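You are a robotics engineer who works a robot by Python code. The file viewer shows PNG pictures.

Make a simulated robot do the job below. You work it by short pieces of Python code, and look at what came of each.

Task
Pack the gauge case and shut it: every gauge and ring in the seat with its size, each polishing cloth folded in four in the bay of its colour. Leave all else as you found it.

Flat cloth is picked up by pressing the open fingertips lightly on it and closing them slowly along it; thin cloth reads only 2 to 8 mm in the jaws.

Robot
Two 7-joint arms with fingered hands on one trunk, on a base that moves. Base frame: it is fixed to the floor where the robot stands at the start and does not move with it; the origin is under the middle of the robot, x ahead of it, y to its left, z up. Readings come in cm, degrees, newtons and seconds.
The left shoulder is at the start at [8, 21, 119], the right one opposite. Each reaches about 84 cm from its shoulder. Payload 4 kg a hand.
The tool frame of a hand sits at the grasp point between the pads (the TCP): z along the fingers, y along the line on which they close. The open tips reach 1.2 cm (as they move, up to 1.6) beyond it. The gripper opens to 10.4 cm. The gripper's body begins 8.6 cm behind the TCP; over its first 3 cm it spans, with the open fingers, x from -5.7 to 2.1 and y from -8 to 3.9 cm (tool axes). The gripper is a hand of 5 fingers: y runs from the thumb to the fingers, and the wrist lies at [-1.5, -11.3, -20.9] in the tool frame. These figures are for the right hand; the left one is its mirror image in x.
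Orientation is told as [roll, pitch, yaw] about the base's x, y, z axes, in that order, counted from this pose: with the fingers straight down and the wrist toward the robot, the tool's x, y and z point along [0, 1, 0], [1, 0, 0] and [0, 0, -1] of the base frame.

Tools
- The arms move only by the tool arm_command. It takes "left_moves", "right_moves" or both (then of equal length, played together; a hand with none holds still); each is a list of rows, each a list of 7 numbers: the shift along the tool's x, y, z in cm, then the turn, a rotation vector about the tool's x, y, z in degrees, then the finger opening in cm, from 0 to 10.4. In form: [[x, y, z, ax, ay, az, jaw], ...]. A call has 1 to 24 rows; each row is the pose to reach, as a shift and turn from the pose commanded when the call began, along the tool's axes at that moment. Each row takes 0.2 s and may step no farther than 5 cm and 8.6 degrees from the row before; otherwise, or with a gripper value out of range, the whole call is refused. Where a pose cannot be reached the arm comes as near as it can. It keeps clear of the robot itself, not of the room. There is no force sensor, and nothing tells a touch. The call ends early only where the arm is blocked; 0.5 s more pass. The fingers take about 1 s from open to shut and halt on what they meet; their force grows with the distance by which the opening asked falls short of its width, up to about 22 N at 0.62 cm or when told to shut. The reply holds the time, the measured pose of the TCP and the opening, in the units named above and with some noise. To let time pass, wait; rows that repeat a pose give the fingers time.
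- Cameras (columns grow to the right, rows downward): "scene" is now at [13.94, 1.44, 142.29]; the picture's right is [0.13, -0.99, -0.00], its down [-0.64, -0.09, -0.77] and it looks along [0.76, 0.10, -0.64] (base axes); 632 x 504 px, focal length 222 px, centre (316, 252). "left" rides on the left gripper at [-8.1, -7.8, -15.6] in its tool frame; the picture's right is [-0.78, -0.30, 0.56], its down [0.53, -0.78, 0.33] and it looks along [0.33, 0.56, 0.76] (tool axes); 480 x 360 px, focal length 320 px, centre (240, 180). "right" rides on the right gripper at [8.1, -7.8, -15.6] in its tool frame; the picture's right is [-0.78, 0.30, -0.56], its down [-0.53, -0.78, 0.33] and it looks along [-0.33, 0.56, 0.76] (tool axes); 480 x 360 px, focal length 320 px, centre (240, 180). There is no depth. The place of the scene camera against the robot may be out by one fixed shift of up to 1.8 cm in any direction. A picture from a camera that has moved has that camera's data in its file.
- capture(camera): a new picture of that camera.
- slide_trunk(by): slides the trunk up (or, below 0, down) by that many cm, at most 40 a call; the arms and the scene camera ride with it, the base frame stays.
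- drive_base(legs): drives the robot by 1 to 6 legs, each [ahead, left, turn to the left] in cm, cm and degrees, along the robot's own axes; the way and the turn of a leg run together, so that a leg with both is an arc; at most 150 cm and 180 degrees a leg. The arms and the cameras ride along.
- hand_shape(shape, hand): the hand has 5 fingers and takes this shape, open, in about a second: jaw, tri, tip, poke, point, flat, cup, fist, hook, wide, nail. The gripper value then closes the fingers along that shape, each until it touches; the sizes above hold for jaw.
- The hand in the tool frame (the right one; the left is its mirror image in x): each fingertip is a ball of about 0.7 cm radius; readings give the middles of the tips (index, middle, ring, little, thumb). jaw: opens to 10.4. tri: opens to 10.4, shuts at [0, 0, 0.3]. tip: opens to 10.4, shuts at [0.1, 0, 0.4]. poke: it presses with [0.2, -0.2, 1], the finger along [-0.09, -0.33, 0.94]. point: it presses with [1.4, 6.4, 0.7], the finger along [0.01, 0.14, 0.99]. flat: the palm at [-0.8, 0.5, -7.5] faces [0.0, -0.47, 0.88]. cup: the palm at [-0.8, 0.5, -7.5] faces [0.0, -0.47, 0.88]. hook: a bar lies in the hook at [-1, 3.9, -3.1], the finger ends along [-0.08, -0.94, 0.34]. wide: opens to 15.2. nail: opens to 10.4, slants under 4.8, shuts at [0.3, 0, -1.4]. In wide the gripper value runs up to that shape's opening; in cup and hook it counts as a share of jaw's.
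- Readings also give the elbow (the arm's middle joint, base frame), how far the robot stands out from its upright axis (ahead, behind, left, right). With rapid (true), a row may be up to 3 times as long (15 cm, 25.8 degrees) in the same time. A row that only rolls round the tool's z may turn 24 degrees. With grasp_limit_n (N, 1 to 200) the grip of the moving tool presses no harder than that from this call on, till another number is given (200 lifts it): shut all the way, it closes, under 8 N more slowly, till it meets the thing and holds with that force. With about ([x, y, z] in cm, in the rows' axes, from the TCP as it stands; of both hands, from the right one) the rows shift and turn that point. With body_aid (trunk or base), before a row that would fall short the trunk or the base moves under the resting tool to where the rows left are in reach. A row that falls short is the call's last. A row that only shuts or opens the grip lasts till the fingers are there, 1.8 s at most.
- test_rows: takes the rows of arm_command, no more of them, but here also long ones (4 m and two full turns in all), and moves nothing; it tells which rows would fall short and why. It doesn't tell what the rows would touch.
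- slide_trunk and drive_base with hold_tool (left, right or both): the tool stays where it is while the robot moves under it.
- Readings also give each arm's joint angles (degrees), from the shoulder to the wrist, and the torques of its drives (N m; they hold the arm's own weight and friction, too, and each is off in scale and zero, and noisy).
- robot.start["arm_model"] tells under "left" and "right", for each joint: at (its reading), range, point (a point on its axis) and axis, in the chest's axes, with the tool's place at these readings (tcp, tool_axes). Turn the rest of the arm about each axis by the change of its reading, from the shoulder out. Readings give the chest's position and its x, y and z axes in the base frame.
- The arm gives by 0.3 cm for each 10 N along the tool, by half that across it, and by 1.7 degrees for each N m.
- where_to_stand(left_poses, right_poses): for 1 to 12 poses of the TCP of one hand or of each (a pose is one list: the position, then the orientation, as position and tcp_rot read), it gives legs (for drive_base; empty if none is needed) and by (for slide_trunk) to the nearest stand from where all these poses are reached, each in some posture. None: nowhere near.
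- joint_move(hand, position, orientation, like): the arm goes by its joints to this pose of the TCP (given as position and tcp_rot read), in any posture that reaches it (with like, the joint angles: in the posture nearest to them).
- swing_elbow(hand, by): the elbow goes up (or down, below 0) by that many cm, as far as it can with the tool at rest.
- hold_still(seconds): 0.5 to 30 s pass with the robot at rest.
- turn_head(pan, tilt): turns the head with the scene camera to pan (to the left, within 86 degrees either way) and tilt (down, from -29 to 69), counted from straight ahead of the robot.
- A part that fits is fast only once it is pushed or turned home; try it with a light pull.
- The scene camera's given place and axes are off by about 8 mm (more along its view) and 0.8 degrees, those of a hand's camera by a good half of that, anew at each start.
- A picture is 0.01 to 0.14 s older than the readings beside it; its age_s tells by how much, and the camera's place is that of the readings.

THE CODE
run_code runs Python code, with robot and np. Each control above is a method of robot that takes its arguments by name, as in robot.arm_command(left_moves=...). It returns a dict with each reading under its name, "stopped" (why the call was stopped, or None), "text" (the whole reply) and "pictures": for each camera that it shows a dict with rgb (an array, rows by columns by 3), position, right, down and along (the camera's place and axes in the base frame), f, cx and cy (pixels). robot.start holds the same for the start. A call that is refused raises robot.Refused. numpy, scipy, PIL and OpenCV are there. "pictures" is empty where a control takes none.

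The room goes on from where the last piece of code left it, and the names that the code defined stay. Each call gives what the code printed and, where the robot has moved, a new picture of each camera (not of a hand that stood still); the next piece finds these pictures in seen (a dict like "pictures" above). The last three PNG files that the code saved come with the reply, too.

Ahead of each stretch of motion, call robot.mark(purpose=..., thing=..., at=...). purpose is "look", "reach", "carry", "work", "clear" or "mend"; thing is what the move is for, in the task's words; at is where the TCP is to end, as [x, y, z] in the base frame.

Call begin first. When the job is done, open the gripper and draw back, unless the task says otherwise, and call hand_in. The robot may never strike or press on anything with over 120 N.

Request:
begin()

```text
The code runs in /workdir/runs/start0.
clock: 0.0
left_position: [43.68, 25.52, 96.04]
left_tcp_rot: [-0.1, 0.1, 0.1]
left_grip_width: 10.39
left_shape: jaw
left_fingertips: [[-0.51, 5.78, 0.32], [1.04, 5.89, 0.39], [2.79, 6.03, -0.02], [4.29, 5.71, -1.89], [0.03, -5.92, 0.13]]
left_joint angles: [10.6, 23.8, 4.0, 123.5, 7.8, -111.0, -9.6]
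left_joint torques: [-0.36, 7.6, -0.15, 3.88, 0.06, 0.83, 0.04]
left_elbow: [18.2, 22.57, 90.84]
right_position: [49.62, -21.74, 101.69]
right_tcp_rot: [0.0, 0.1, 0.0]
right_grip_width: 10.38
right_shape: jaw
right_fingertips: [[0.61, 5.8, 0.29], [-1.1, 5.89, 0.39], [-2.84, 5.97, -0.02], [-4.23, 5.7, -1.84], [0.06, -5.9, 0.24]]
right_joint angles: [11.2, 41.5, -8.2, 111.7, 8.2, -115.4, 2.8]
right_joint torques: [-0.86, 12.16, 0.88, 4.03, -0.13, 0.79, 0.13]
right_elbow: [26.09, -24.53, 95.2]
trunk travel left (down, up): [-56.5, 27.5]
robot x, y, heading: [-0.11, -0.22, -0.2]
stands out: [57.3, 27.0, 31.8, 29.8]
chest position: [0.24, 0.0, 119.04]
chest axes: [[1.0, 0.0, -0.0024], [0.0, 1.0, 0.0], [0.0024, 0.0, 1.0]]
head pan, tilt: [7.7, 39.8]
at 0 s; pictures: scene, right, left
```

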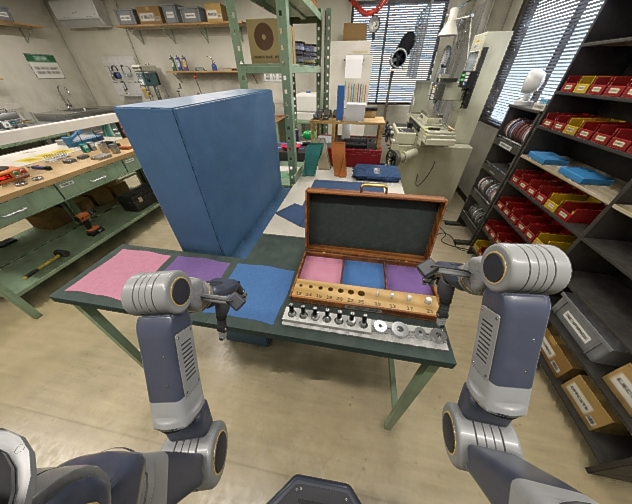

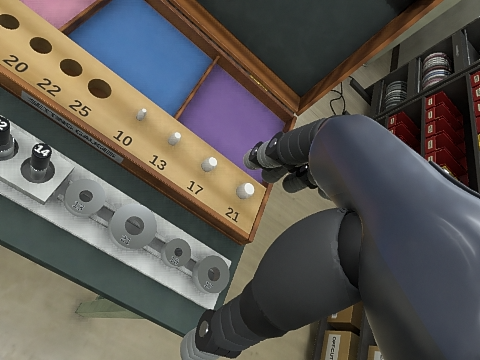

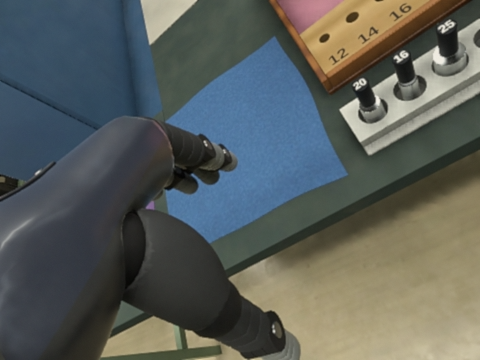

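```python
from PIL import Image
import cv2, os
S=robot.start
print(S.keys())
for k,v in S['pictures'].items():
    print(k,{a:b for a,b in v.items() if a!='rgb'}, v['rgb'].shape)
print(S['arm_model'])
def up(rgb,box,s,name):
    im=Image.fromarray(rgb).crop(box); im=im.resize((im.width*s,im.height*s),Image.LANCZOS); im.save(name)
up(S['pictures']['scene']['rgb'],(260,170,480,380),5,'a.png')
up(S['pictures']['scene']['rgb'],(40,220,310,350),5,'b.png')
up(S['pictures']['right']['rgb'],(0,0,320,330),4,'c.png')
print(os.getcwd(), os.listdir('.'))
```

```text
dict_keys(['stopped', 'text', 'clock', 'left_position', 'left_tcp_rot', 'left_grip_width', 'left_shape', 'left_fingertips', 'left_joint angles', 'left_joint torques', 'left_elbow', 'right_position', 'right_tcp_rot', 'right_grip_width', 'right_shape', 'right_fingertips', 'right_joint angles', 'right_joint torques', 'right_elbow', 'trunk travel left (down, up)', 'robot x, y, heading', 'stands out', 'chest position', 'chest axes', 'head pan, tilt', 'pictures', 'arm_model'])
scene {'position': array([ 13.94,   1.44, 142.29]), 'right': array([ 1.343e-01, -9.909e-01, -3.000e-04]), 'down': array([-0.6367, -0.086 , -0.7663]), 'along': array([ 0.7594,  0.1031, -0.6424]), 'f': 222.2, 'cx': 316.0, 'cy': 252.0, 'age_s': 0.034} (504, 632, 3)
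right {'position': array([ 42.02, -13.68, 117.13]), 'right': array([ 0.2977, -0.7769,  0.5548]), 'down': array([-0.7773, -0.5347, -0.3318]), 'along': array([ 0.5544, -0.3326, -0.7629]), 'f': 320.1, 'cx': 240.0, 'cy': 180.0, 'age_s': 0.022} (360, 480, 3)
left {'position': array([ 35.93,  17.39, 111.69]), 'right': array([-0.2958, -0.7766, -0.5562]), 'down': array([-0.7776,  0.534 , -0.3321]), 'along': array([ 0.5549,  0.3343, -0.7619]), 'f': 320.1, 'cx': 240.0, 'cy': 180.0, 'age_s': 0.047} (360, 480, 3)
{'left': {'at': [10.58, 23.79, 4.03, 123.53, 7.75, -111.0, -9.65], 'range': [[-107.0, 107.0], [-66.0, 124.0], [-147.0, 147.0], [2.0, 147.0], [-164.0, 164.0], [-115.0, 115.0], [-172.0, 172.0]], 'point': [[7.7, 21.0, 7.03], [7.72, 21.0, 0.03], [11.31, 21.66, -8.2], [17.91, 22.75, -28.2], [21.23, 23.86, -19.04], [31.76, 27.05, -1.86], [35.99, 27.05, -7.44]], 'axis': [[-0.0024, 0.0, 1.0], [0.1836, -0.983, 0.0004], [-0.3987, -0.0741, 0.9141], [0.2463, -0.9688, 0.0289], [-0.5162, -0.1564, -0.8421], [0.1334, -0.9859, 0.1013], [-0.6048, 0.0, 0.7964]], 'slides': [False, False, False, False, False, False, False], 'tcp': [43.18, 25.55, -22.74], 'tool_axes': [[0.0001, 1.0, 0.0001], [1.0, -0.0001, 0.0038], [0.0038, 0.0001, -1.0]]}, 'right': {'at': [11.18, 41.49, -8.17, 111.65, 8.15, -115.36, 2.77], 'range': [[-107.0, 107.0], [-66.0, 124.0], [-147.0, 147.0], [2.0, 147.0], [-164.0, 164.0], [-115.0, 115.0], [-172.0, 172.0]], 'point': [[7.7, -21.0, 7.03], [7.72, -21.0, 0.03], [13.58, -22.16, -6.7], [25.76, -24.85, -23.71], [28.41, -24.19, -14.3], [37.79, -23.3, 3.8], [42.02, -23.3, -1.78]], 'axis': [[0.0024, 0.0, -1.0], [-0.1938, -0.981, -0.0005], [0.6517, -0.1284, -0.7476], [-0.0877, -0.9917, 0.0939], [0.4598, 0.0433, 0.8869], [0.0385, -0.9988, 0.0288], [0.6047, 0.0003, -0.7964]], 'slides':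 [False, False, False, False, False, False, False], 'tcp': [49.21, -21.8, -17.08], 'tool_axes': [[0.0, 1.0, 0.0004], [1.0, 0.0, 0.0037], [0.0037, 0.0004, -1.0]]}}
/workdir/runs/start0 ['now.json', '.link', '.new', 'a.png', '.mark', 'c.png', '.shown', 'printed.txt', 'pics', 'b.png']
at 0 s; pictures: a.png, b.png, c.png
```

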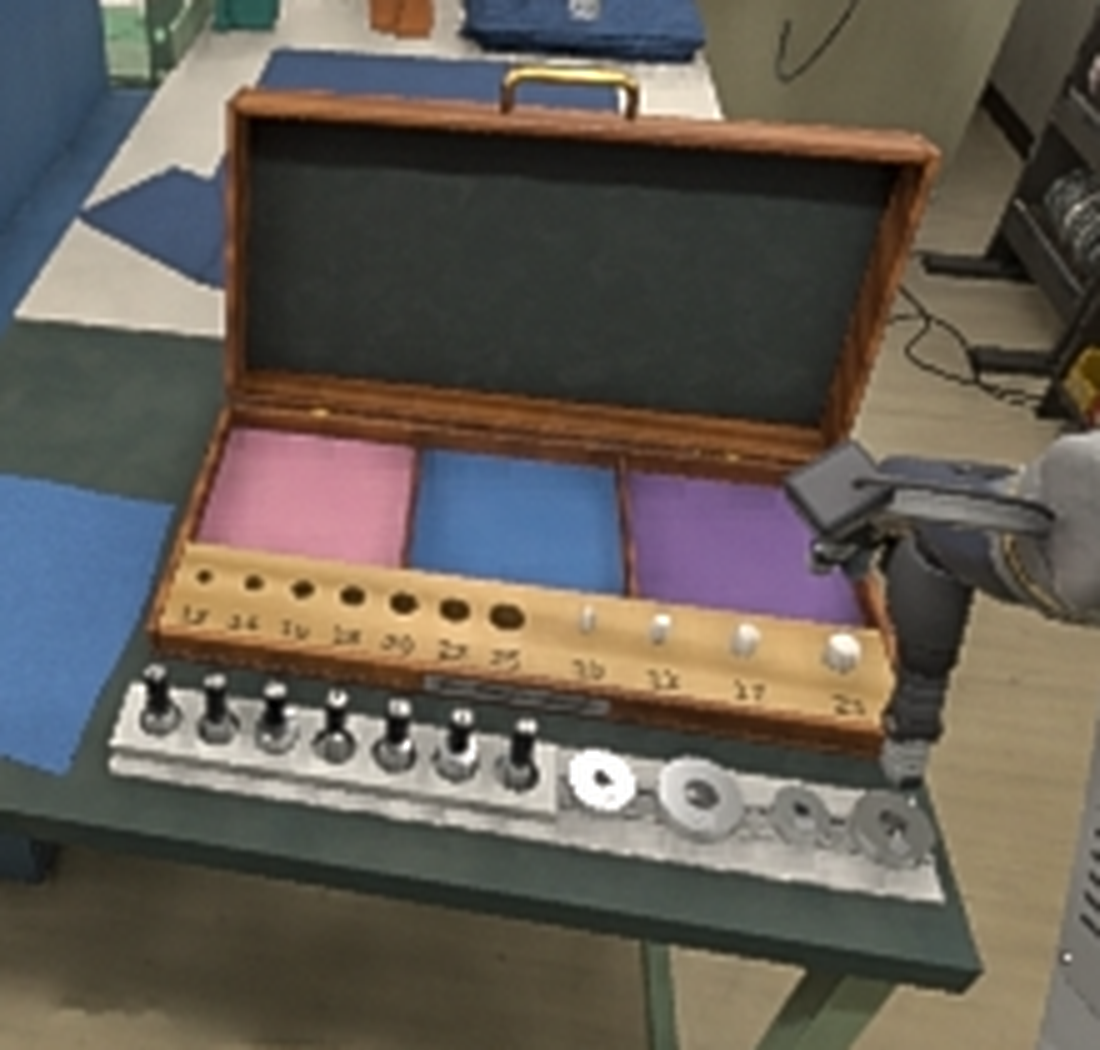

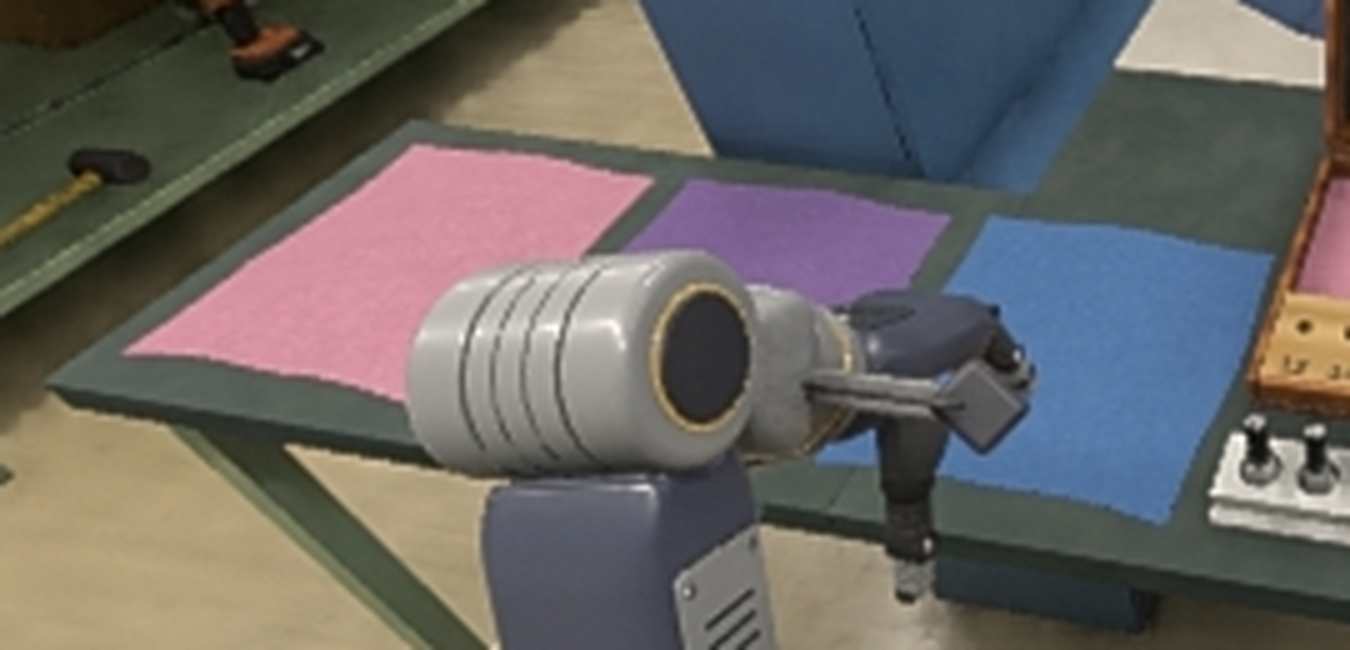

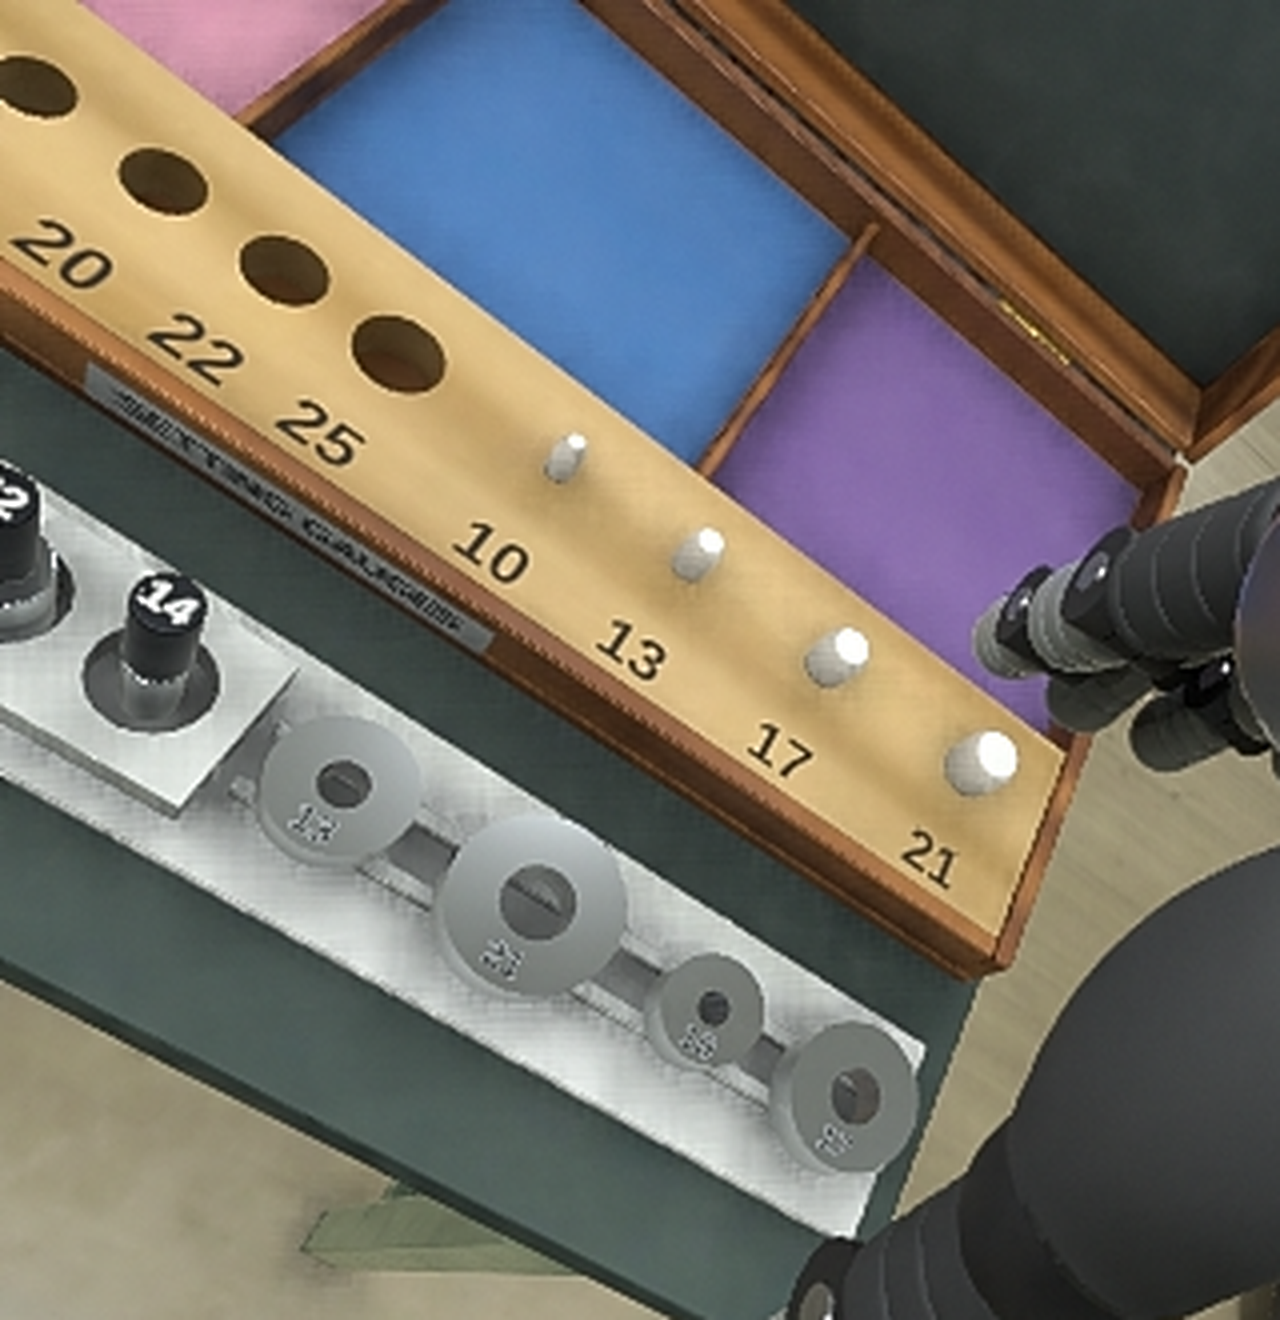

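```python
print(os.listdir('pics')); print(open('now.json').read()[:600])
up(S['pictures']['left']['rgb'],(240,0,480,200),6,'a.png')
r=robot.capture(camera='right'); print(r.keys()); print(r['text'])
print(r['pictures']['right']['position'])
import inspect
print([m for m in dir(robot) if not m.startswith('_')])
```

```text
['001_scene.png', '001_right.png', '000_scene.png', '000_left.json', '001_right.json', '000_left.png', '000_scene.json', '000_right.png', '001_left.png', '001_left.json', '001_scene.json', '000_right.json']
{"scene": "pics/001_scene", "right": "pics/001_right", "left": "pics/001_left"}
dict_keys(['stopped', 'text', 'taken', 'pictures'])
taken
[ 42.02 -13.68 117.13]
['Refused', 'start']
at 0 s; pictures: a.png
```

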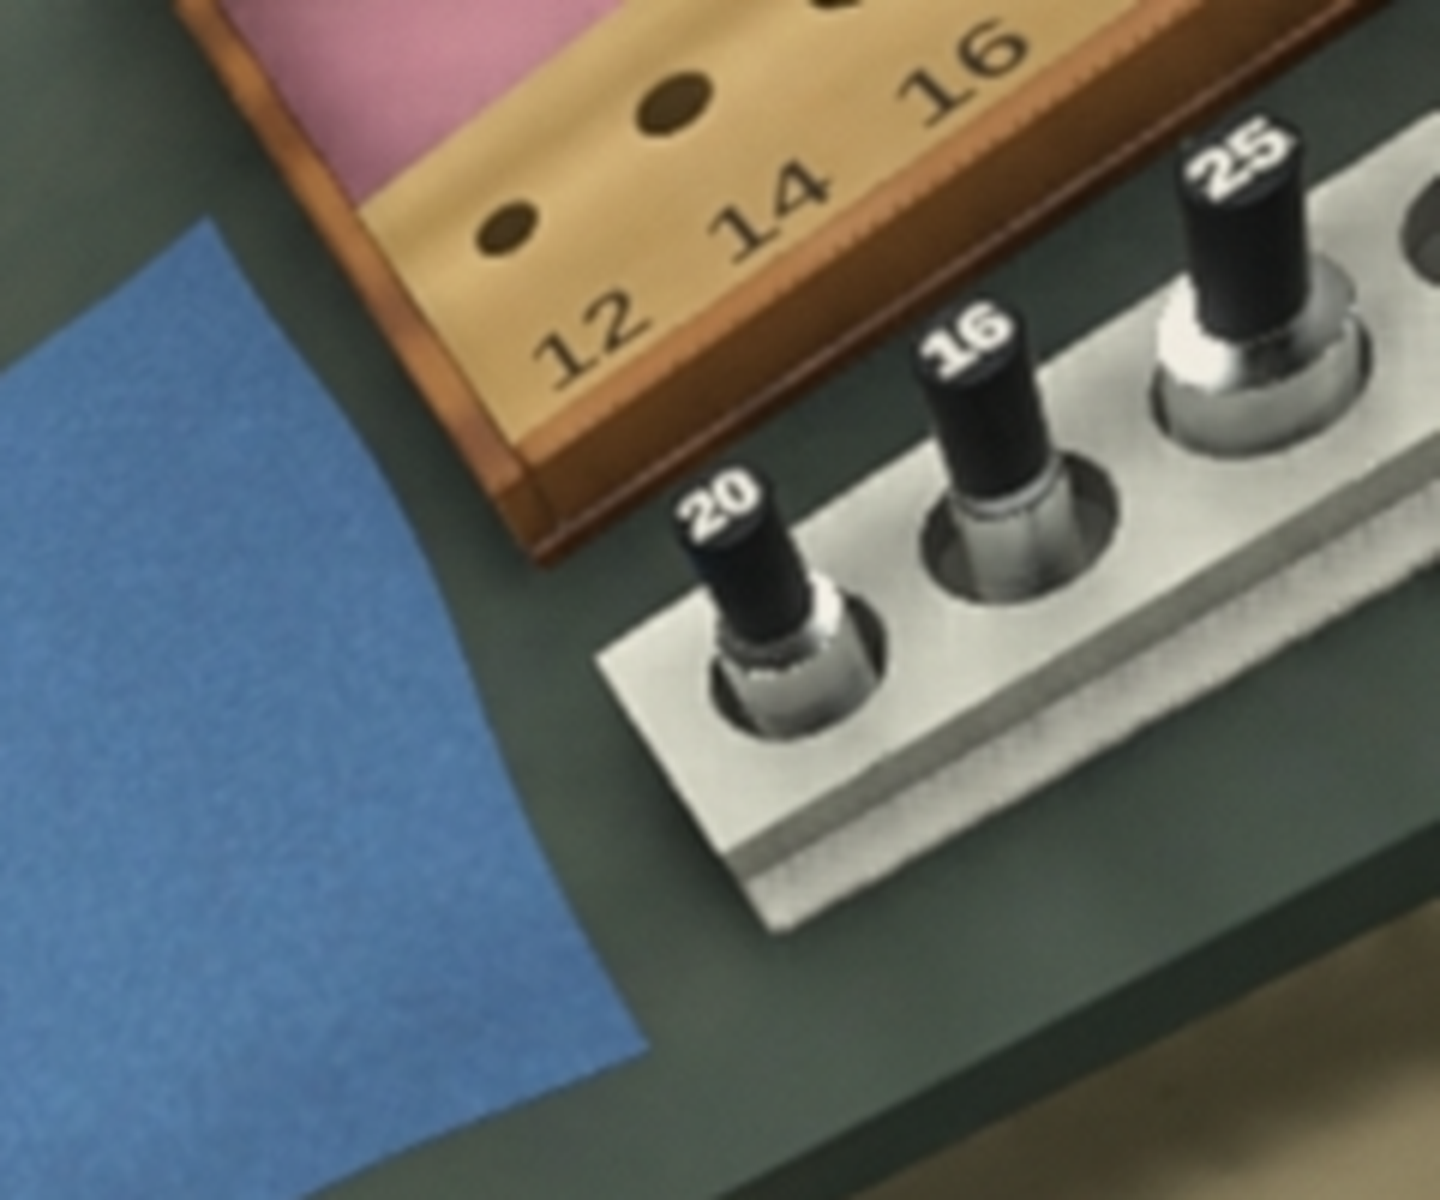

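```python
from scipy.spatial.transform import Rotation as Rot
from scipy.optimize import least_squares
import pickle, json
np.set_printoptions(precision=2,suppress=True,linewidth=160)
def cap(c,n=1):
    ps=[robot.capture(camera=c)['pictures'][c] for i in range(n)]
    p=dict(ps[0]); p['rgb']=np.mean([q['rgb'].astype(float) for q in ps],0).round().astype(np.uint8)
    for k in ('position','right','down','along'): p[k]=np.mean([q[k] for q in ps],0)
    return p
def ray(p,u,v):
    d=p['along']+p['right']*(u-p['cx'])/p['f']+p['down']*(v-p['cy'])/p['f']
    return np.array(p['position'],float),d/np.linalg.norm(d)
def onz(p,u,v,z):
    o,d=ray(p,u,v); return o+d*(z-o[2])/d[2]
def proj(p,X):
    d=np.asarray(X,float)-p['position']; z=d@p['along']
    return np.stack([p['cx']+p['f']*(d@p['right'])/z,p['cy']+p['f']*(d@p['down'])/z],-1)
def tri(*obs):
    A=np.zeros((3,3));b=np.zeros(3);rs=[ray(*o) for o in obs]
    for o,d in rs:
        M=np.eye(3)-np.outer(d,d);A+=M;b+=M@o
    X=np.linalg.solve(A,b)
    return X,np.array([np.linalg.norm(np.cross(X-o,d)) for o,d in rs])
from PIL import ImageDraw
def view(p,box,s,name,pts=None,grid=10,gam=1.0):
    rgb=p['rgb'] if isinstance(p,dict) else p
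    if gam!=1: rgb=(255*(rgb/255.)**gam).astype(np.uint8)
    im=Image.fromarray(rgb).crop(box); im=im.resize((int(im.width*s),int(im.height*s)),Image.BICUBIC)
    d=ImageDraw.Draw(im)
    if grid:
        for u in range(-(-box[0]//grid)*grid,box[2],grid):
            x=(u-box[0])*s; d.line([x,0,x,6],fill='yellow'); d.text((x+2,6),str(u),fill='yellow')
        for v in range(-(-box[1]//grid)*grid,box[3],grid):
            y=(v-box[1])*s; d.line([0,y,6,y],fill='yellow'); d.text((8,y-4),str(v),fill='yellow')
    if pts is not None:
        for q in pts:
            x=(q[0]-box[0])*s;y=(q[1]-box[1])*s
            d.ellipse([x-1.5,y-1.5,x+1.5,y+1.5],fill='red')
    im.save(name)
P0={c:cap(c,6) for c in ('scene','left','right')}
view(P0['scene'],(270,265,370,345),14,'a.png')
view(P0['scene'],(360,265,460,365),12,'b.png')
view(P0['right'],(0,0,300,330),4,'c.png',grid=20)
```

```text
at 0 s; pictures: a.png, b.png, c.png
```

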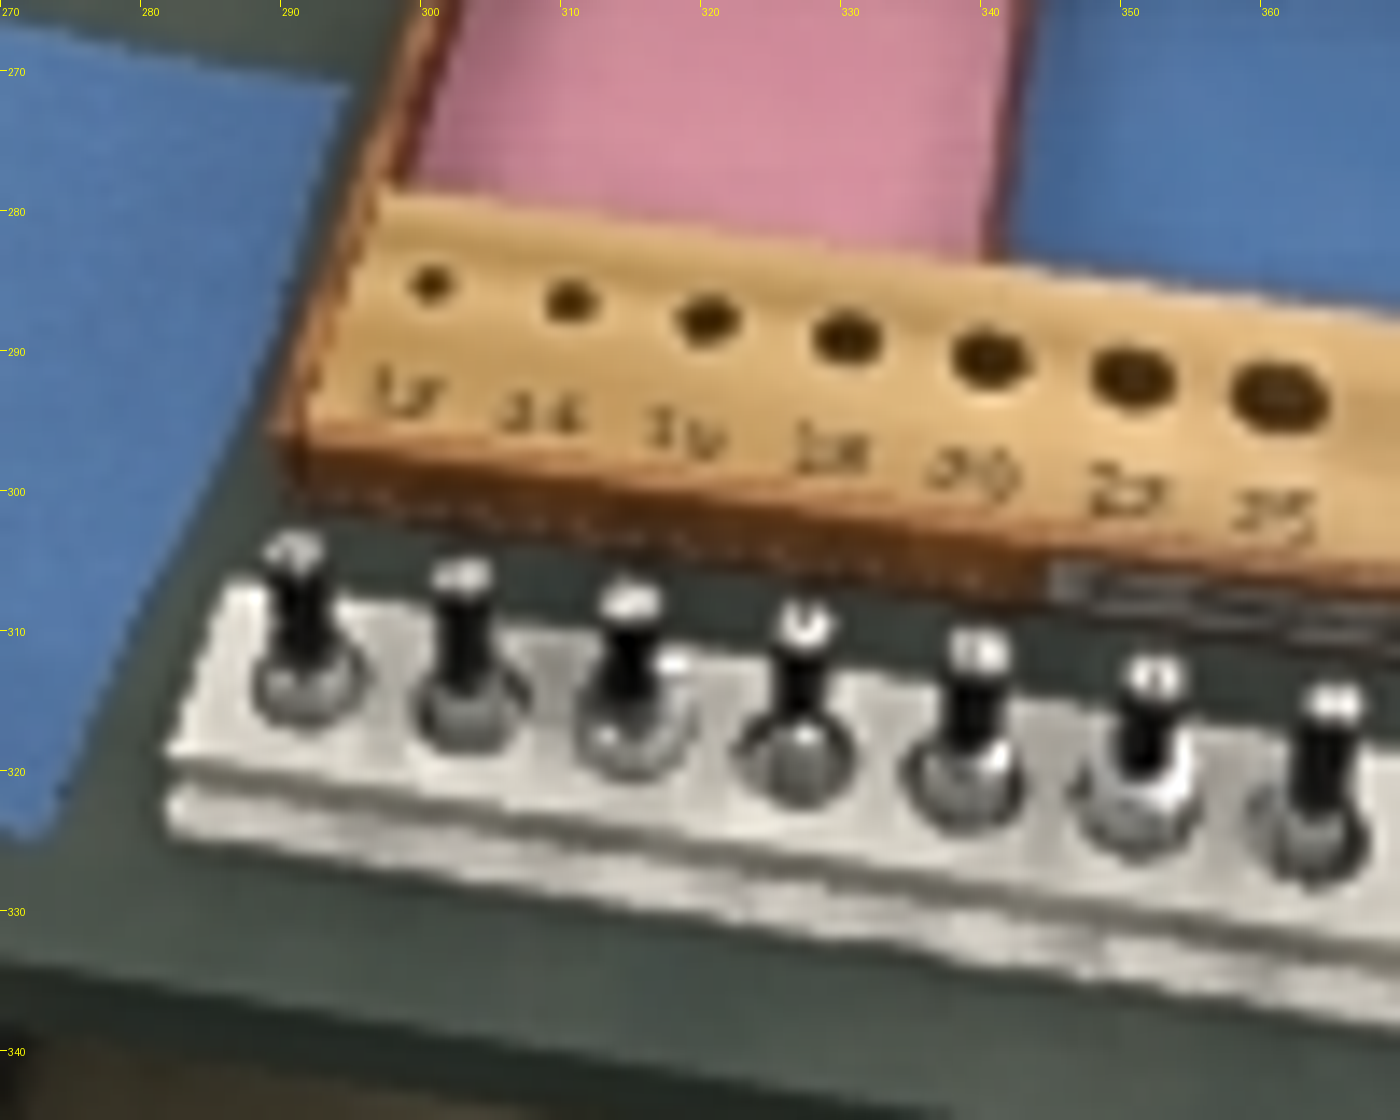

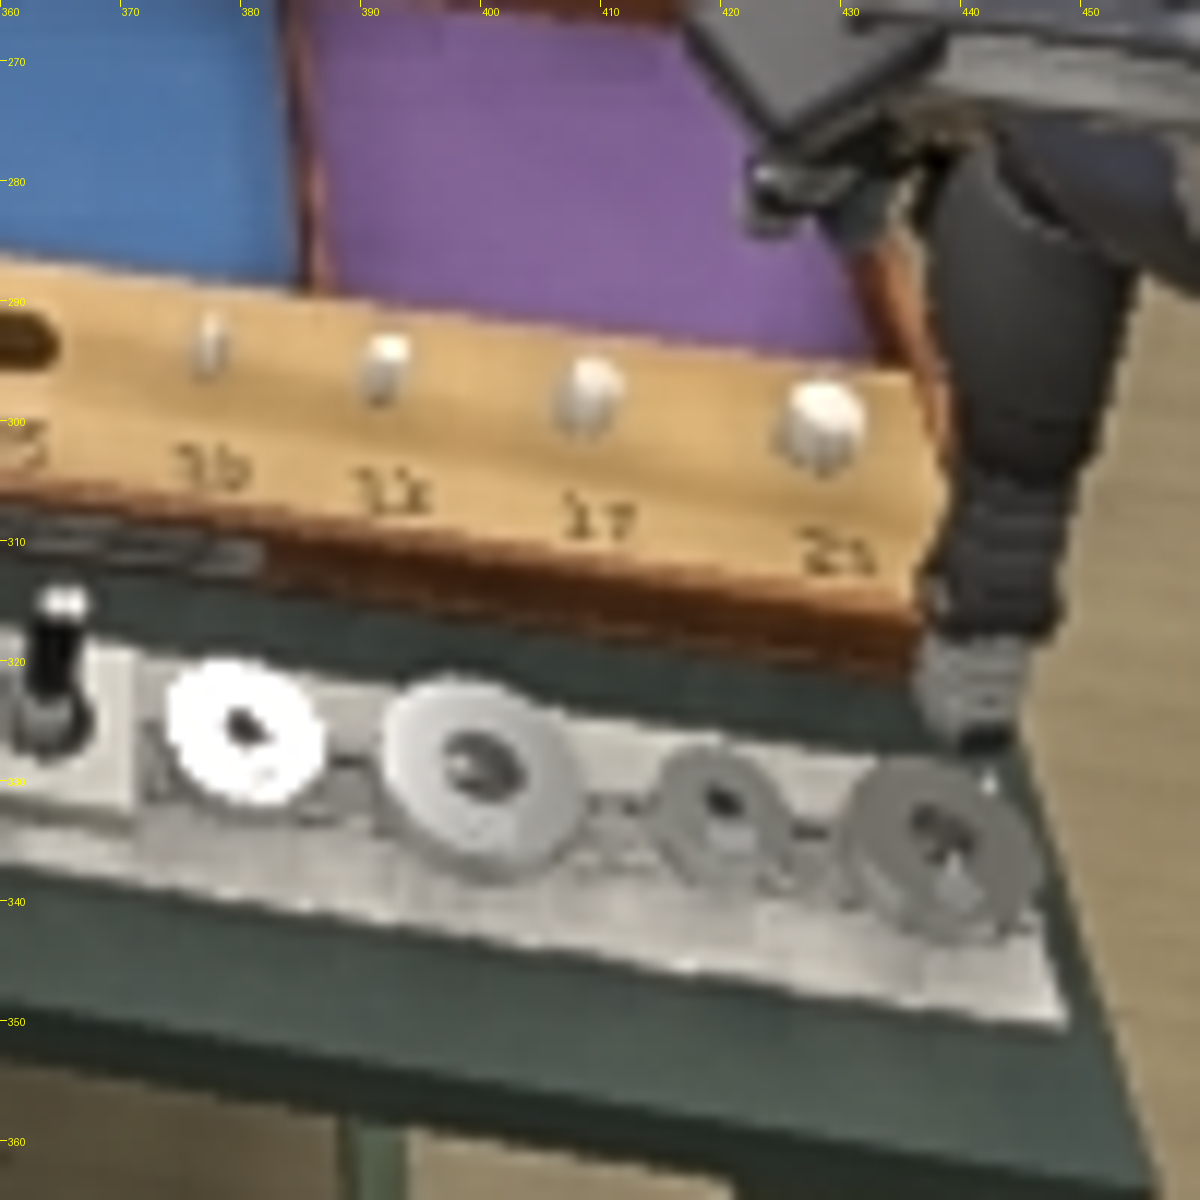

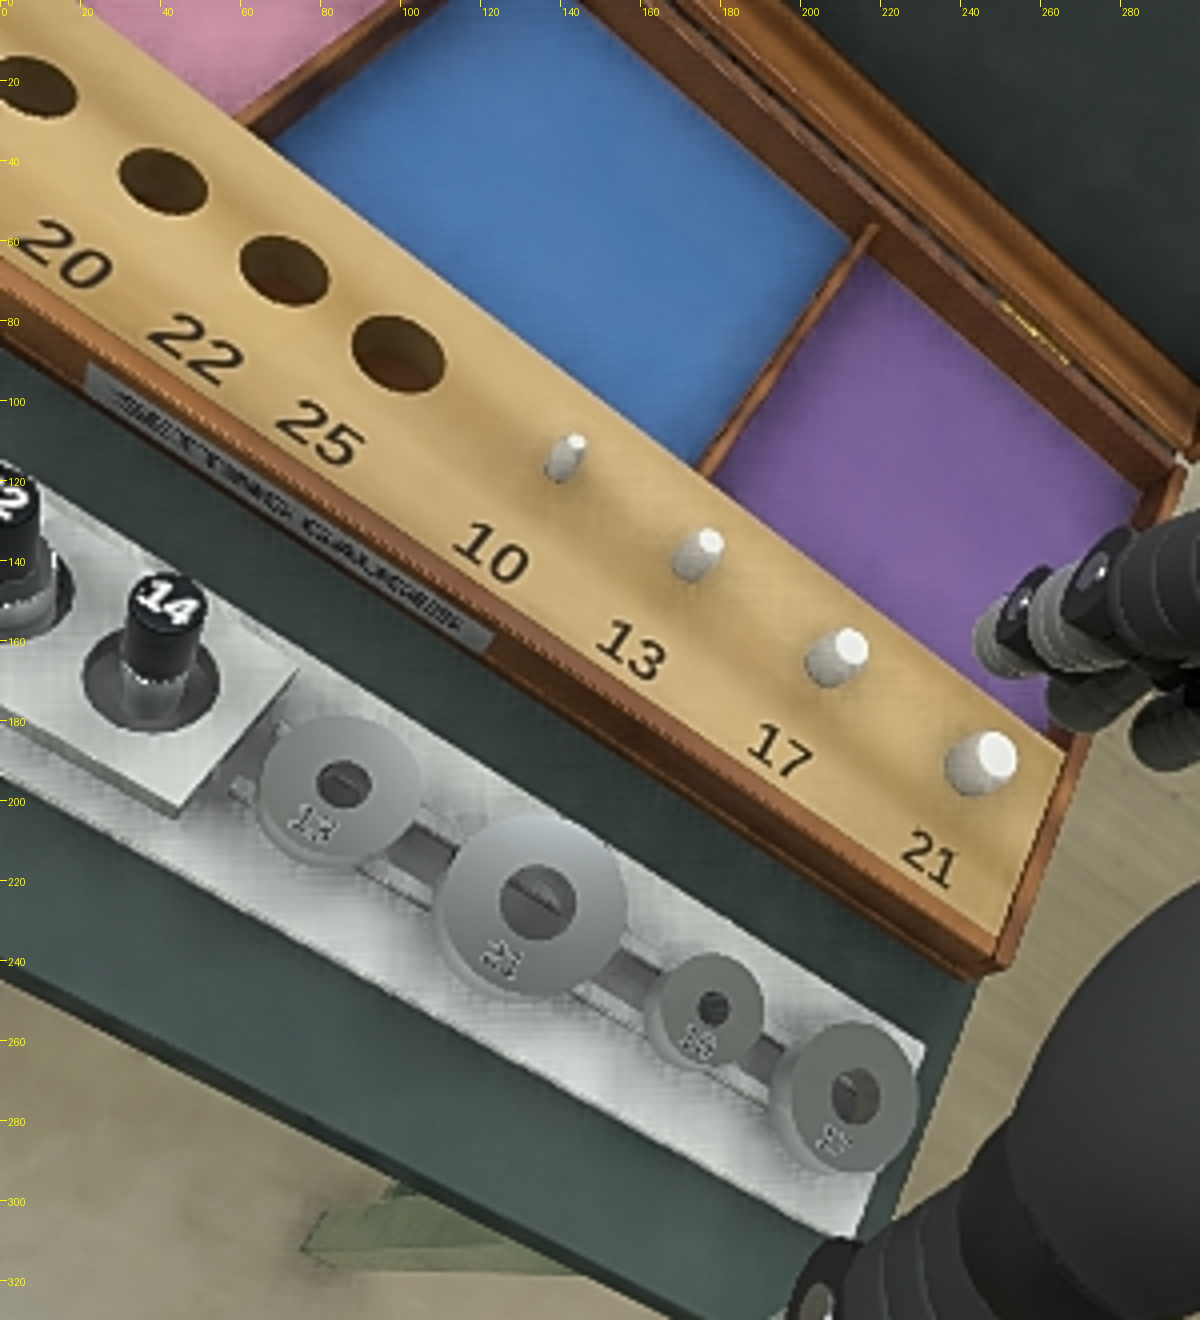

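```python
sc,L,R=P0['scene'],P0['left'],P0['right']
def s14(x,y): return (270+x/14,265+y/14)
def s12(x,y): return (360+x/12,265+y/12)
def l6(x,y): return (240+x/6,y/6)
def r4(x,y): return (x/4,y/4)
pairs={
'h12':((sc,*s14(432,284)),(L,*l6(506,229))),
'h14':((sc,*s14(571,302)),(L,*l6(674,103))),
'g20':((sc,*s14(293,550)),(L,*l6(720,502))),
'g16':((sc,*s14(462,576)),(L,*l6(967,340))),
'g25':((sc,*s14(631,601)),(L,*l6(1239,158))),
'blueNR':((sc,*s14(44,843)),(L,*l6(650,1045))),
'blueFR':((sc,*s14(350,88)),(L,*l6(208,215))),
'rackFLtop':((sc,*s14(228,580)),(L,*l6(594,658))),
'rackNLtop':((sc,*s14(163,752)),(L,*l6(726,852))),
'h18':((sc,*s14(848,339)),(R,*r4(33,87))),
'h20':((sc,*s14(990,359)),(R,*r4(163,181))),
'h22':((sc,*s14(1133,378)),(R,*r4(284,270))),
'h25':((sc,*s14(1279,398)),(R,*r4(398,354))),
'g14':((sc,*s14(1333,703)),(R,*r4(168,603))),
'r13':((sc,*s12(245,727)),(R,*r4(343,783))),
'r21':((sc,*s12(484,766)),(R,*r4(538,902))),
'r10':((sc,*s12(722,802)),(R,*r4(712,1008))),
'r17':((sc,*s12(943,834)),(R,*r4(855,1095))),
'p10':((sc,*s12(213,325)),(R,*r4(577,441))),
'p13':((sc,*s12(391,348)),(R,*r4(711,541))),
'p17':((sc,*s12(597,376)),(R,*r4(851,647))),
'p21':((sc,*s12(829,407)),(R,*r4(996,754))),
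'rackNR':((sc,*s12(1068,1027)),(R,*r4(854,1238))),
}
for k,v in pairs.items(): print(k,*tri(*v))
```

```text
h12 [63.75 13.55 85.34] [0.46 0.46]
h14 [64.07 10.17 84.89] [0.48 0.48]
g20 [53.29 14.26 88.64] [0.48 0.48]
g16 [53.46 10.68 88.18] [0.49 0.49]
g25 [53.45  7.07 88.03] [0.51 0.51]
blueNR [50.65 19.6  80.73] [0.62 0.62]
blueFR [71.68 17.48 83.66] [0.5 0.5]
rackFLtop [55.62 16.61 84.09] [0.52 0.52]
rackNLtop [51.16 16.82 84.03] [0.57 0.57]
h18 [66.82  3.46 81.7 ] [0.68 0.68]
h20 [66.89 -0.14 81.41] [0.68 0.68]
h22 [67.04 -3.76 81.02] [0.65 0.65]
h25 [67.24 -7.47 80.53] [0.61 0.61]
g14 [55.22 -7.88 84.31] [0.31 0.31]
r13 [ 55.25 -13.29  79.54] [0.22 0.22]
r21 [ 55.34 -19.67  78.73] [0.11 0.11]
r10 [ 55.24 -25.97  78.39] [0.1 0.1]
r17 [ 54.77 -31.33  78.95] [0.26 0.26]
p10 [ 68.27 -13.2   80.86] [0.55 0.55]
p13 [ 69.36 -18.8   79.22] [0.46 0.46]
p17 [ 71.88 -26.22  75.65] [0.25 0.25]
p21 [ 73.6  -34.9   73.08] [0.24 0.24]
rackNR [ 51.27 -34.2   76.57] [0.28 0.28]
at 0 s; pictures: none, as the robot has not moved
```

```python
from scipy.ndimage import map_coordinates, gaussian_filter
def gray(p): return p['rgb'].astype(float)@np.array([.3,.59,.11])
def samp(g,uv): 
    uv=np.asarray(uv); return map_coordinates(g,[uv[...,1]-.5,uv[...,0]-.5],order=3,mode='nearest')
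def onzv(p,uv,z):
    uv=np.asarray(uv,float)
    d=p['along']+(uv[...,0:1]-p['cx'])/p['f']*p['right']+(uv[...,1:2]-p['cy'])/p['f']*p['down']
    return p['position']+d*((z-p['position'][2])/d[...,2:3])
def circ_edge(p,c,r,w=0.45,sign=1,angs=None,g=None,iters=3,fixr=False,ret=False):
    """fit a level circle (centre c, radius r) to edges; sign=+1: brighter outside, 0: either"""
    if g is None: g=gray(p)
    c=np.array(c,float)
    if angs is None: angs=np.arange(0,360,6)
    a=np.radians(angs); e=np.stack([np.cos(a),np.sin(a),0*a],-1)
    H,W=g.shape
    for it in range(iters):
        t=np.linspace(-w,w,41)
        X=c+e[:,None,:]*(r+t)[None,:,None]
        uv=proj(p,X); I=samp(g,uv)
        G=np.gradient(gaussian_filter(I,(0,1.5),mode='nearest'),axis=1)
        G=G*sign if sign else np.abs(G)
        pts=[];wt=[]
        for i in range(len(a)):
            if uv[i,:,0].min()<1 or uv[i,:,0].max()>W-1 or uv[i,:,1].min()<1 or uv[i,:,1].max()>H-1: continue
            j=np.argmax(G[i])
            if j in(0,40) or G[i,j]<=0: continue
            gg=np.clip(G[i]-0.5*G[i,j],0,None); lo=j;hi=j
            while lo>0 and gg[lo-1]>0: lo-=1
            while hi<40 and gg[hi+1]>0: hi+=1
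            tt=(gg[lo:hi+1]*t[lo:hi+1]).sum()/gg[lo:hi+1].sum()
            pts.append(c+e[i]*(r+tt)); wt.append(G[i,j])
        if len(pts)<8: return None
        pts=np.array(pts)
        f=lambda q: np.linalg.norm(pts[:,:2]-q[:2],axis=1)-(r if fixr else q[2])
        s=least_squares(f,[c[0],c[1],r],loss='cauchy',f_scale=0.02)
        c[:2]=s.x[:2]
        if not fixr: r=s.x[2]
        w=max(w*0.7,0.2)
    out=(c,r,np.median(np.abs(s.fun)),len(pts))
    return out+(pts,) if ret else out
OBS=[]  # (picture id, name, u, v, sigma)
PICS={}
def addpic(i,cam,p): PICS[i]=(cam,p)
addpic('s0','scene',sc);addpic('l0','left',L);addpic('r0','right',R)
HS=[12,14,16,18,20,22,25]
guess={'s0':dict(zip(HS,[s14(432,284),s14(571,302),s14(708,320),s14(848,339),s14(990,359),s14(1133,378),s14(1279,398)])),
 'l0':{12:l6(506,229),14:l6(674,103)},'r0':{18:r4(33,87),20:r4(163,181),22:r4(284,270),25:r4(398,354)}}
for i,gs in guess.items():
    p=PICS[i][1]
    for h,uv in gs.items():
        c,r,e,n=circ_edge(p,onz(p,*uv,84.5),h/20+.05)
        q=proj(p,c); print(i,h,c,round(2*r,3),round(e,3),n,q-uv)
        OBS.append((i,'h%d'%h,q[0],q[1],0.15))
```

```text
s0 12 [63.88 13.48 84.5 ] 0.946 0.009 60 [-0.02  0.08]
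s0 14 [63.76  9.99 84.5 ] 1.23 0.014 60 [0.04 0.08]
s0 16 [63.64  6.6  84.5 ] 1.451 0.018 60 [0.08 0.08]
s0 18 [63.51  3.22 84.5 ] 1.635 0.012 60 [-0.01  0.05]
s0 20 [63.32 -0.2  84.5 ] 1.813 0.013 60 [-0.01  0.11]
s0 22 [63.23 -3.62 84.5 ] 1.981 0.01 60 [0.04 0.03]
s0 25 [63.09 -7.05 84.5 ] 2.275 0.017 60 [0.05 0.01]
l0 12 [65.25 13.56 84.5 ] 1.156 0.007 60 [0.16 0.06]
l0 14 [65.12 10.16 84.5 ] 1.339 0.006 60 [-0.06  0.19]
r0 18 [65.62  2.42 84.5 ] 1.829 0.007 41 [ 0.29 -0.02]
r0 20 [65.47 -1.04 84.5 ] 2.009 0.007 60 [0.3  0.22]
r0 22 [65.31 -4.49 84.5 ] 2.191 0.008 60 [0.33 0.18]
r0 25 [65.15 -7.94 84.5 ] 2.475 0.006 60 [0.37 0.1 ]
at 0 s; pictures: none, as the robot has not moved
```

```python
CAL={c:np.zeros(6) for c in ('scene','left','right')}
def corr(p,k):
    M=np.stack([p['right'],p['down'],p['along']],1); U,_,Vt=np.linalg.svd(M); M=U@Vt
    q=dict(p); q['position']=np.array(p['position'])+M@k[:3]
    M2=M@Rot.from_rotvec(np.radians(k[3:6])).as_matrix()
    q['right'],q['down'],q['along']=M2.T
    return q
def C(i):
    cam,p=PICS[i]; return corr(p,CAL[cam]+PD.get(i,0))
PD={}
for k,v in pairs.items():
    if k[0]=='h': continue
    for (p,u,w) in v:
        i='s0' if p is sc else 'l0' if p is L else 'r0'
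        OBS.append((i,k,u,w,0.5))
PT={k:tri(*v)[0] for k,v in pairs.items() if k[0]!='h'}
HP=np.array([66.,13.,82.,-92.,3.7])  # x,y,z of hole 12, direction, pitch
def holepos(hp,h):
    n=HS.index(h);a=np.radians(hp[3]); return hp[:3]+n*hp[4]*np.array([np.cos(a),np.sin(a),0])
SAMEZ=[['g20','g16','g25','g14','g12','g18','g22'],['rackFLtop','rackNLtop','rackFRtop','rackNRtop'],['blueNR','blueFR'],['p10','p13','p17','p21']]
def BA(verbose=True,picsig=(0.02,0.03)):
    global HP
    names=sorted({o[1] for o in OBS if o[1][0]!='h'}); cams=list(CAL); pics=sorted({o[0] for o in OBS})
    x0=np.concatenate([CAL[c] for c in cams]+[HP]+[PT[n] for n in names]+[PD.get(i,np.zeros(6)) for i in pics])
    def un(x):
        cal={c:x[6*j:6*j+6] for j,c in enumerate(cams)}; hp=x[18:23]
        pt={n:x[23+3*j:26+3*j] for j,n in enumerate(names)}; o=23+3*len(names)
        pd={i:x[o+6*j:o+6*j+6] for j,i in enumerate(pics)}
        return cal,hp,pt,pd
    def f(x):
        cal,hp,pt,pd=un(x); r=[]
        cs={i:corr(PICS[i][1],cal[PICS[i][0]]+pd[i]) for i in pics}
        for i,n,u,v,s in OBS:
            X=holepos(hp,int(n[1:])) if n[0]=='h' else pt[n]
            r+=list((proj(cs[i],X)-(u,v))/s)
        r+=list(cal['scene']/[1.0,1.0,1.5,.6,.6,.6])
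        for c in('left','right'): r+=list(cal[c]/[.35,.35,.5,.35,.35,.35])
        for i in pics: r+=list(pd[i]/([picsig[0]]*3+[picsig[1]]*3))
        for gset in SAMEZ:
            zs=[pt[n][2] for n in gset if n in pt]
            if len(zs)>1: r+=list((np.array(zs)-np.mean(zs))/0.05)
        for n in names: r+=list((pt[n]-PT[n])/50)
        r+=EXTRA(cal,hp,pt,cs)
        return np.array(r)
    s=least_squares(f,x0,loss='soft_l1',f_scale=2.)
    cal,hp,pt,pd=un(s.x); CAL.update(cal);HP=hp;PT.update(pt);PD.update(pd)
    sd=np.sqrt(np.diag(np.linalg.inv(s.jac.T@s.jac))); sc_,sh,sp,_=un(sd)
    if verbose:
        print('cost',s.cost,'n',len(s.fun))
        for c in cams: print(c,cal[c],'+-',sc_[c])
        print('HP',hp,'+-',sh)
        for n in names: print(n,pt[n],sp[n])
        for j,o in enumerate(OBS):
            e=s.fun[2*j:2*j+2]
            if np.abs(e).max()>2.5: print('  out',o[0],o[1],e*o[4])
    return s
EXTRA=lambda *a:[]
s=BA()
```

```text
cost 4.798070327816242 n 193
scene [ 0.84 -0.1  -0.29  0.82 -0.16  0.05] +- [0.5  0.51 0.65 0.38 0.36 0.27]
left [-0.09 -0.02 -0.01  0.02  0.05  0.08] +- [0.31 0.31 0.38 0.31 0.31 0.27]
right [-0.09  0.04  0.05 -0.19  0.1  -0.25] +- [0.33 0.29 0.38 0.31 0.31 0.27]
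HP [ 66.56  13.4   83.34 -92.33   3.55] +- [0.65 0.36 0.71 0.34 0.06]
blueFR [76.13 17.81 80.75] [1.03 0.44 0.91]
blueNR [51.34 19.45 80.75] [0.49 0.42 0.91]
g14 [54.11 -8.33 87.19] [0.44 0.33 0.64]
g16 [54.89 10.36 87.19] [0.47 0.32 0.64]
g20 [55.07 14.1  87.2 ] [0.48 0.35 0.64]
g25 [54.76  6.61 87.2 ] [0.47 0.31 0.64]
p10 [ 65.67 -13.16  84.86] [0.72 0.4  0.84]
p13 [ 65.47 -17.94  84.86] [0.72 0.46 0.84]
p17 [ 65.19 -23.37  84.86] [0.72 0.56 0.84]
p21 [ 64.97 -29.47  84.86] [0.73 0.69 0.84]
r10 [ 53.41 -24.63  83.22] [0.5  0.57 0.9 ]
r13 [ 53.89 -13.3   83.29] [0.48 0.38 0.84]
r17 [ 53.16 -29.65  83.34] [0.5  0.66 0.88]
r21 [ 53.65 -19.    83.24] [0.49 0.46 0.88]
rackFLtop [57.22 16.62 82.87] [0.61 0.39 0.84]
rackNLtop [52.51 16.72 82.88] [0.51 0.38 0.84]
rackNR [ 50.27 -32.69  80.38] [0.45 0.7  0.87]
at 0 s; pictures: none, as the robot has not moved
```

```python
cl,cr,cs_=C('l0'),C('r0'),C('s0')
print('case FL',onz(cl,*l6(528,470),83.3),'FR',onz(cr,*r4(1002,970),83.3),'BR',onz(cr,*r4(1190,462),83.3))
print('block FL',onz(cl,*l6(514,443),83.3),'BL',onz(cl,*l6(358,209),83.3),'BR',onz(cr,*r4(1063,752),83.3),'FR',onz(cr,*r4(992,934),83.3))
for n,r0 in (('r13',2.2),('r21',2.7),('r10',1.7),('r17',2.2)):
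    print(n,circ_edge(cr,PT[n],r0,sign=0,w=.6,angs=np.arange(-110,50,5)))
robot.mark(purpose='reach',thing='ring 21',at=[53.7,-19.0,83.2])
r=robot.hand_shape(shape='tri',hand='right'); print(r['text'])
```

```text
case FL [61.26 15.69 83.3 ] FR [ 59.1  -33.09  83.3 ] BR [ 85.09 -34.36  83.3 ]
block FL [62.  15.6 83.3] BL [69.84 15.3  83.3 ] BR [ 67.85 -32.75  83.3 ] FR [ 60.02 -32.32  83.3 ]
r13 (array([ 53.48, -12.34,  83.29]), np.float64(2.8740410589491527), np.float64(0.06858873989107672), 32)
r21 (array([ 53.67, -19.03,  83.24]), np.float64(2.435299985381423), np.float64(0.015214440110558058), 32)
r10 (array([ 53.41, -24.69,  83.22]), np.float64(1.5584012794289737), np.float64(0.011861045126956848), 32)
r17 (array([ 52.76, -29.74,  83.34]), np.float64(2.4933462875515433), np.float64(0.035544792499138556), 32)
clock: 0.9
left_position: [43.68, 25.5, 96.03]
left_tcp_rot: [-0.1, 0.1, 0.1]
left_grip_width: 10.39
left_shape: jaw
left_fingertips: [[-0.51, 5.78, 0.32], [1.04, 5.89, 0.39], [2.79, 6.03, -0.02], [4.29, 5.71, -1.89], [0.03, -5.92, 0.13]]
left_joint angles: [10.5, 23.8, 4.0, 123.5, 7.7, -111.0, -9.6]
left_joint torques: [-0.37, 7.37, 0.05, 3.92, 0.05, 0.83, 0.03]
left_elbow: [18.2, 22.57, 90.84]
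right_position: [49.62, -21.75, 101.73]
right_tcp_rot: [0.0, 0.1, 0.0]
right_grip_width: 10.19
right_shape: tri
right_fingertips: [[0.93, 5.82, 0.31], [-0.9, 5.88, 0.45], [-2.52, -0.66, -5.19], [-3.71, -0.81, -5.55], [0.06, -5.9, 0.24]]
right_joint angles: [11.2, 41.6, -8.2, 111.6, 8.2, -115.5, 2.8]
right_joint torques: [-1.11, 12.05, 0.98, 3.99, -0.17, 0.79, 0.13]
right_elbow: [25.95, -24.96, 95.16]
trunk travel left (down, up): [-56.5, 27.5]
robot x, y, heading: [-0.11, -0.22, -0.2]
stands out: [57.3, 27.0, 31.8, 29.8]
chest position: [0.24, 0.0, 119.04]
chest axes: [[1.0, 0.0, -0.0023], [0.0, 1.0, 0.0], [0.0023, 0.0, 1.0]]
head pan, tilt: [7.7, 39.8]
at 1 s; pictures: scene
```

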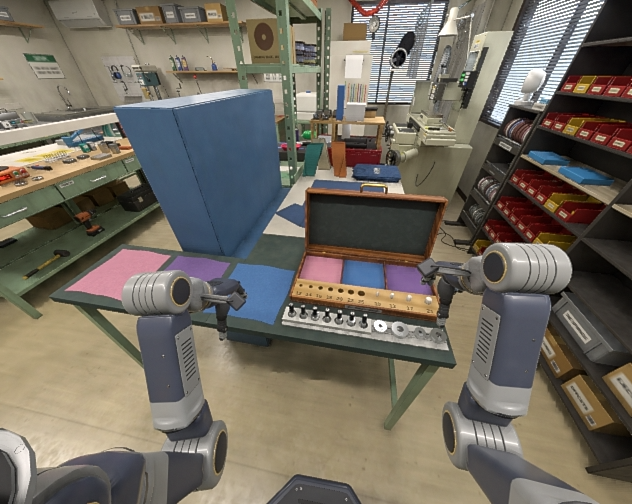

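```python
R0=np.array([[0,1,0],[1,0,0],[0,0,-1.]]).T
def RM(rpy): return Rot.from_euler('xyz',rpy,degrees=True).as_matrix()@R0
def RPY(M): return Rot.from_matrix(M@R0.T).as_euler('xyz',degrees=True)
CMD={}; LAST=r
def sync(r,hands=('left','right')):
    for h in hands:
        j=CMD[h][2] if h in CMD else min(10.4,r[h+'_grip_width'])
        CMD[h]=[np.array(r[h+'_position'],float),RM(r[h+'_tcp_rot']),j]
sync(r); CMD['right'][1]=RM([0,0,0]); CMD['right'][2]=10.4; CMD['left'][2]=10.4
from scipy.spatial.transform import Slerp
def path(h,wps,v=3.5,w=7.0,n=None,blend=2.0,ease=True):
    """wps: list of (pos, rpy or matrix or None, jaw or None) -> list of (pos,R,jaw), corners rounded"""
    P=[CMD[h][0]];Q=[CMD[h][1]];J=[CMD[h][2]]
    for p,o,j in wps:
        P.append(np.array(p,float) if p is not None else P[-1])
        Q.append(Q[-1] if o is None else (np.array(o) if np.ndim(o)==2 else RM(o))); J.append(J[-1] if j is None else j)
    d=[max(np.linalg.norm(P[i+1]-P[i]),np.degrees(Rot.from_matrix(Q[i].T@Q[i+1]).magnitude())*v/w,1e-3) for i in range(len(P)-1)]
    s=np.r_[0,np.cumsum(d)]; T=s[-1]; P=np.array(P)
    sl=Slerp(s,Rot.from_matrix(np.array(Q)))
    if n is None: n=max(1,int(np.ceil(T/v*(1.35 if ease else 1))))
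    u=np.arange(1,n+1)/n
    if ease and n>2:
        a=0.25; vm=1/(1-a)
        u=np.where(u<a,vm*u*u/(2*a),np.where(u>1-a,1-vm*(1-u)**2/(2*a),vm*(u-a/2)))
    out=[]
    for t in u*T:
        t=min(t,T); b=min(blend,t,T-t); ts=t+np.linspace(-b,b,21)
        p=np.stack([np.interp(ts,s,P[:,k]) for k in range(3)],1).mean(0)
        out.append((p,sl([t]).as_matrix()[0],float(np.interp(t,s,J))))
    return out
def torows(h,ps):
    p0,M0,_=CMD[h]
    return [[*map(float,M0.T@(p-p0)),*map(float,np.degrees(Rot.from_matrix(M0.T@M).as_rotvec())),float(j)] for p,M,j in ps]
def show(r,hands):
    for h in hands: print(h,r[h+'_position'],r[h+'_tcp_rot'],'w',r[h+'_grip_width'],'| cmd',CMD[h][0],RPY(CMD[h][1]),'q',r[h+'_joint angles'])
    if r['stopped']: print('STOPPED',r['stopped'])
def play(paths,quiet=False,**kw):
    global LAST
    n=len(next(iter(paths.values())))
    for a in range(0,n,24):
        args={h+'_moves':torows(h,ps[a:a+24]) for h,ps in paths.items()}
        r=robot.arm_command(**args,**kw); LAST=r
        for h,ps in paths.items(): CMD[h]=list(ps[a:a+24][-1])
        if r['stopped']:
            show(r,paths); print(r['text']); sync(r,paths); raise RuntimeError('stopped')
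    if not quiet: show(r,paths)
    return r
def go(h,wps,v=3.5,w=7.,n=None,blend=2.,ease=True,quiet=False,**kw):
    return play({h:path(h,wps,v,w,n,blend,ease)},quiet,**kw)
def test(h,wps):
    ps=[];M=CMD[h][1]
    for p,o,j in wps:
        M=M if o is None else (np.array(o) if np.ndim(o)==2 else RM(o)); ps.append((np.array(p,float),M,5))
    return robot.test_rows(**{h+'_moves':torows(h,ps)})['text']
print(test('right',[([53.7,-19,83.2],None,0),([65,-29.5,84],None,0),([65.7,-7.9,86],None,0),([66.2,3,86],None,0),([66.5,13.4,86],None,0),([55,14,86],None,0)]))
r=go('right',[([53.67,-19.03,90.5],None,7.6)])
addpic('r1','right',cap('right',4))
print(r['pictures'].keys(), PICS['r1'][1]['position'], PICS['r1'][1]['position']-r['right_position'])
view(PICS['r1'][1],(0,0,480,360),3,'a.png',grid=20,pts=[proj(C('r1'),PT[n]) for n in PT if n[0] in 'rp']+[proj(C('r1'),holepos(HP,h)) for h in HS])
```

```text
every row is in reach
right fingertips at the last pose, as now bent (base frame): [[60.8, 14.9, 85.7], [60.9, 13.1, 85.6], [54.3, 11.5, 91.2], [54.2, 10.3, 91.6], [49.1, 14.0, 85.8]]
right [53.54, -19.08, 90.49] [0.0, 0.1, 0.0] w 7.65 | cmd [ 53.67 -19.03  90.5 ] [0. 0. 0.] q [8.2, 27.4, -11.4, 101.4, 3.0, -91.3, 4.7]
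dict_keys([]) [ 46.08 -10.97 106.01] [-7.46  8.11 15.52]
at 3 s; pictures: scene, right, a.png
```

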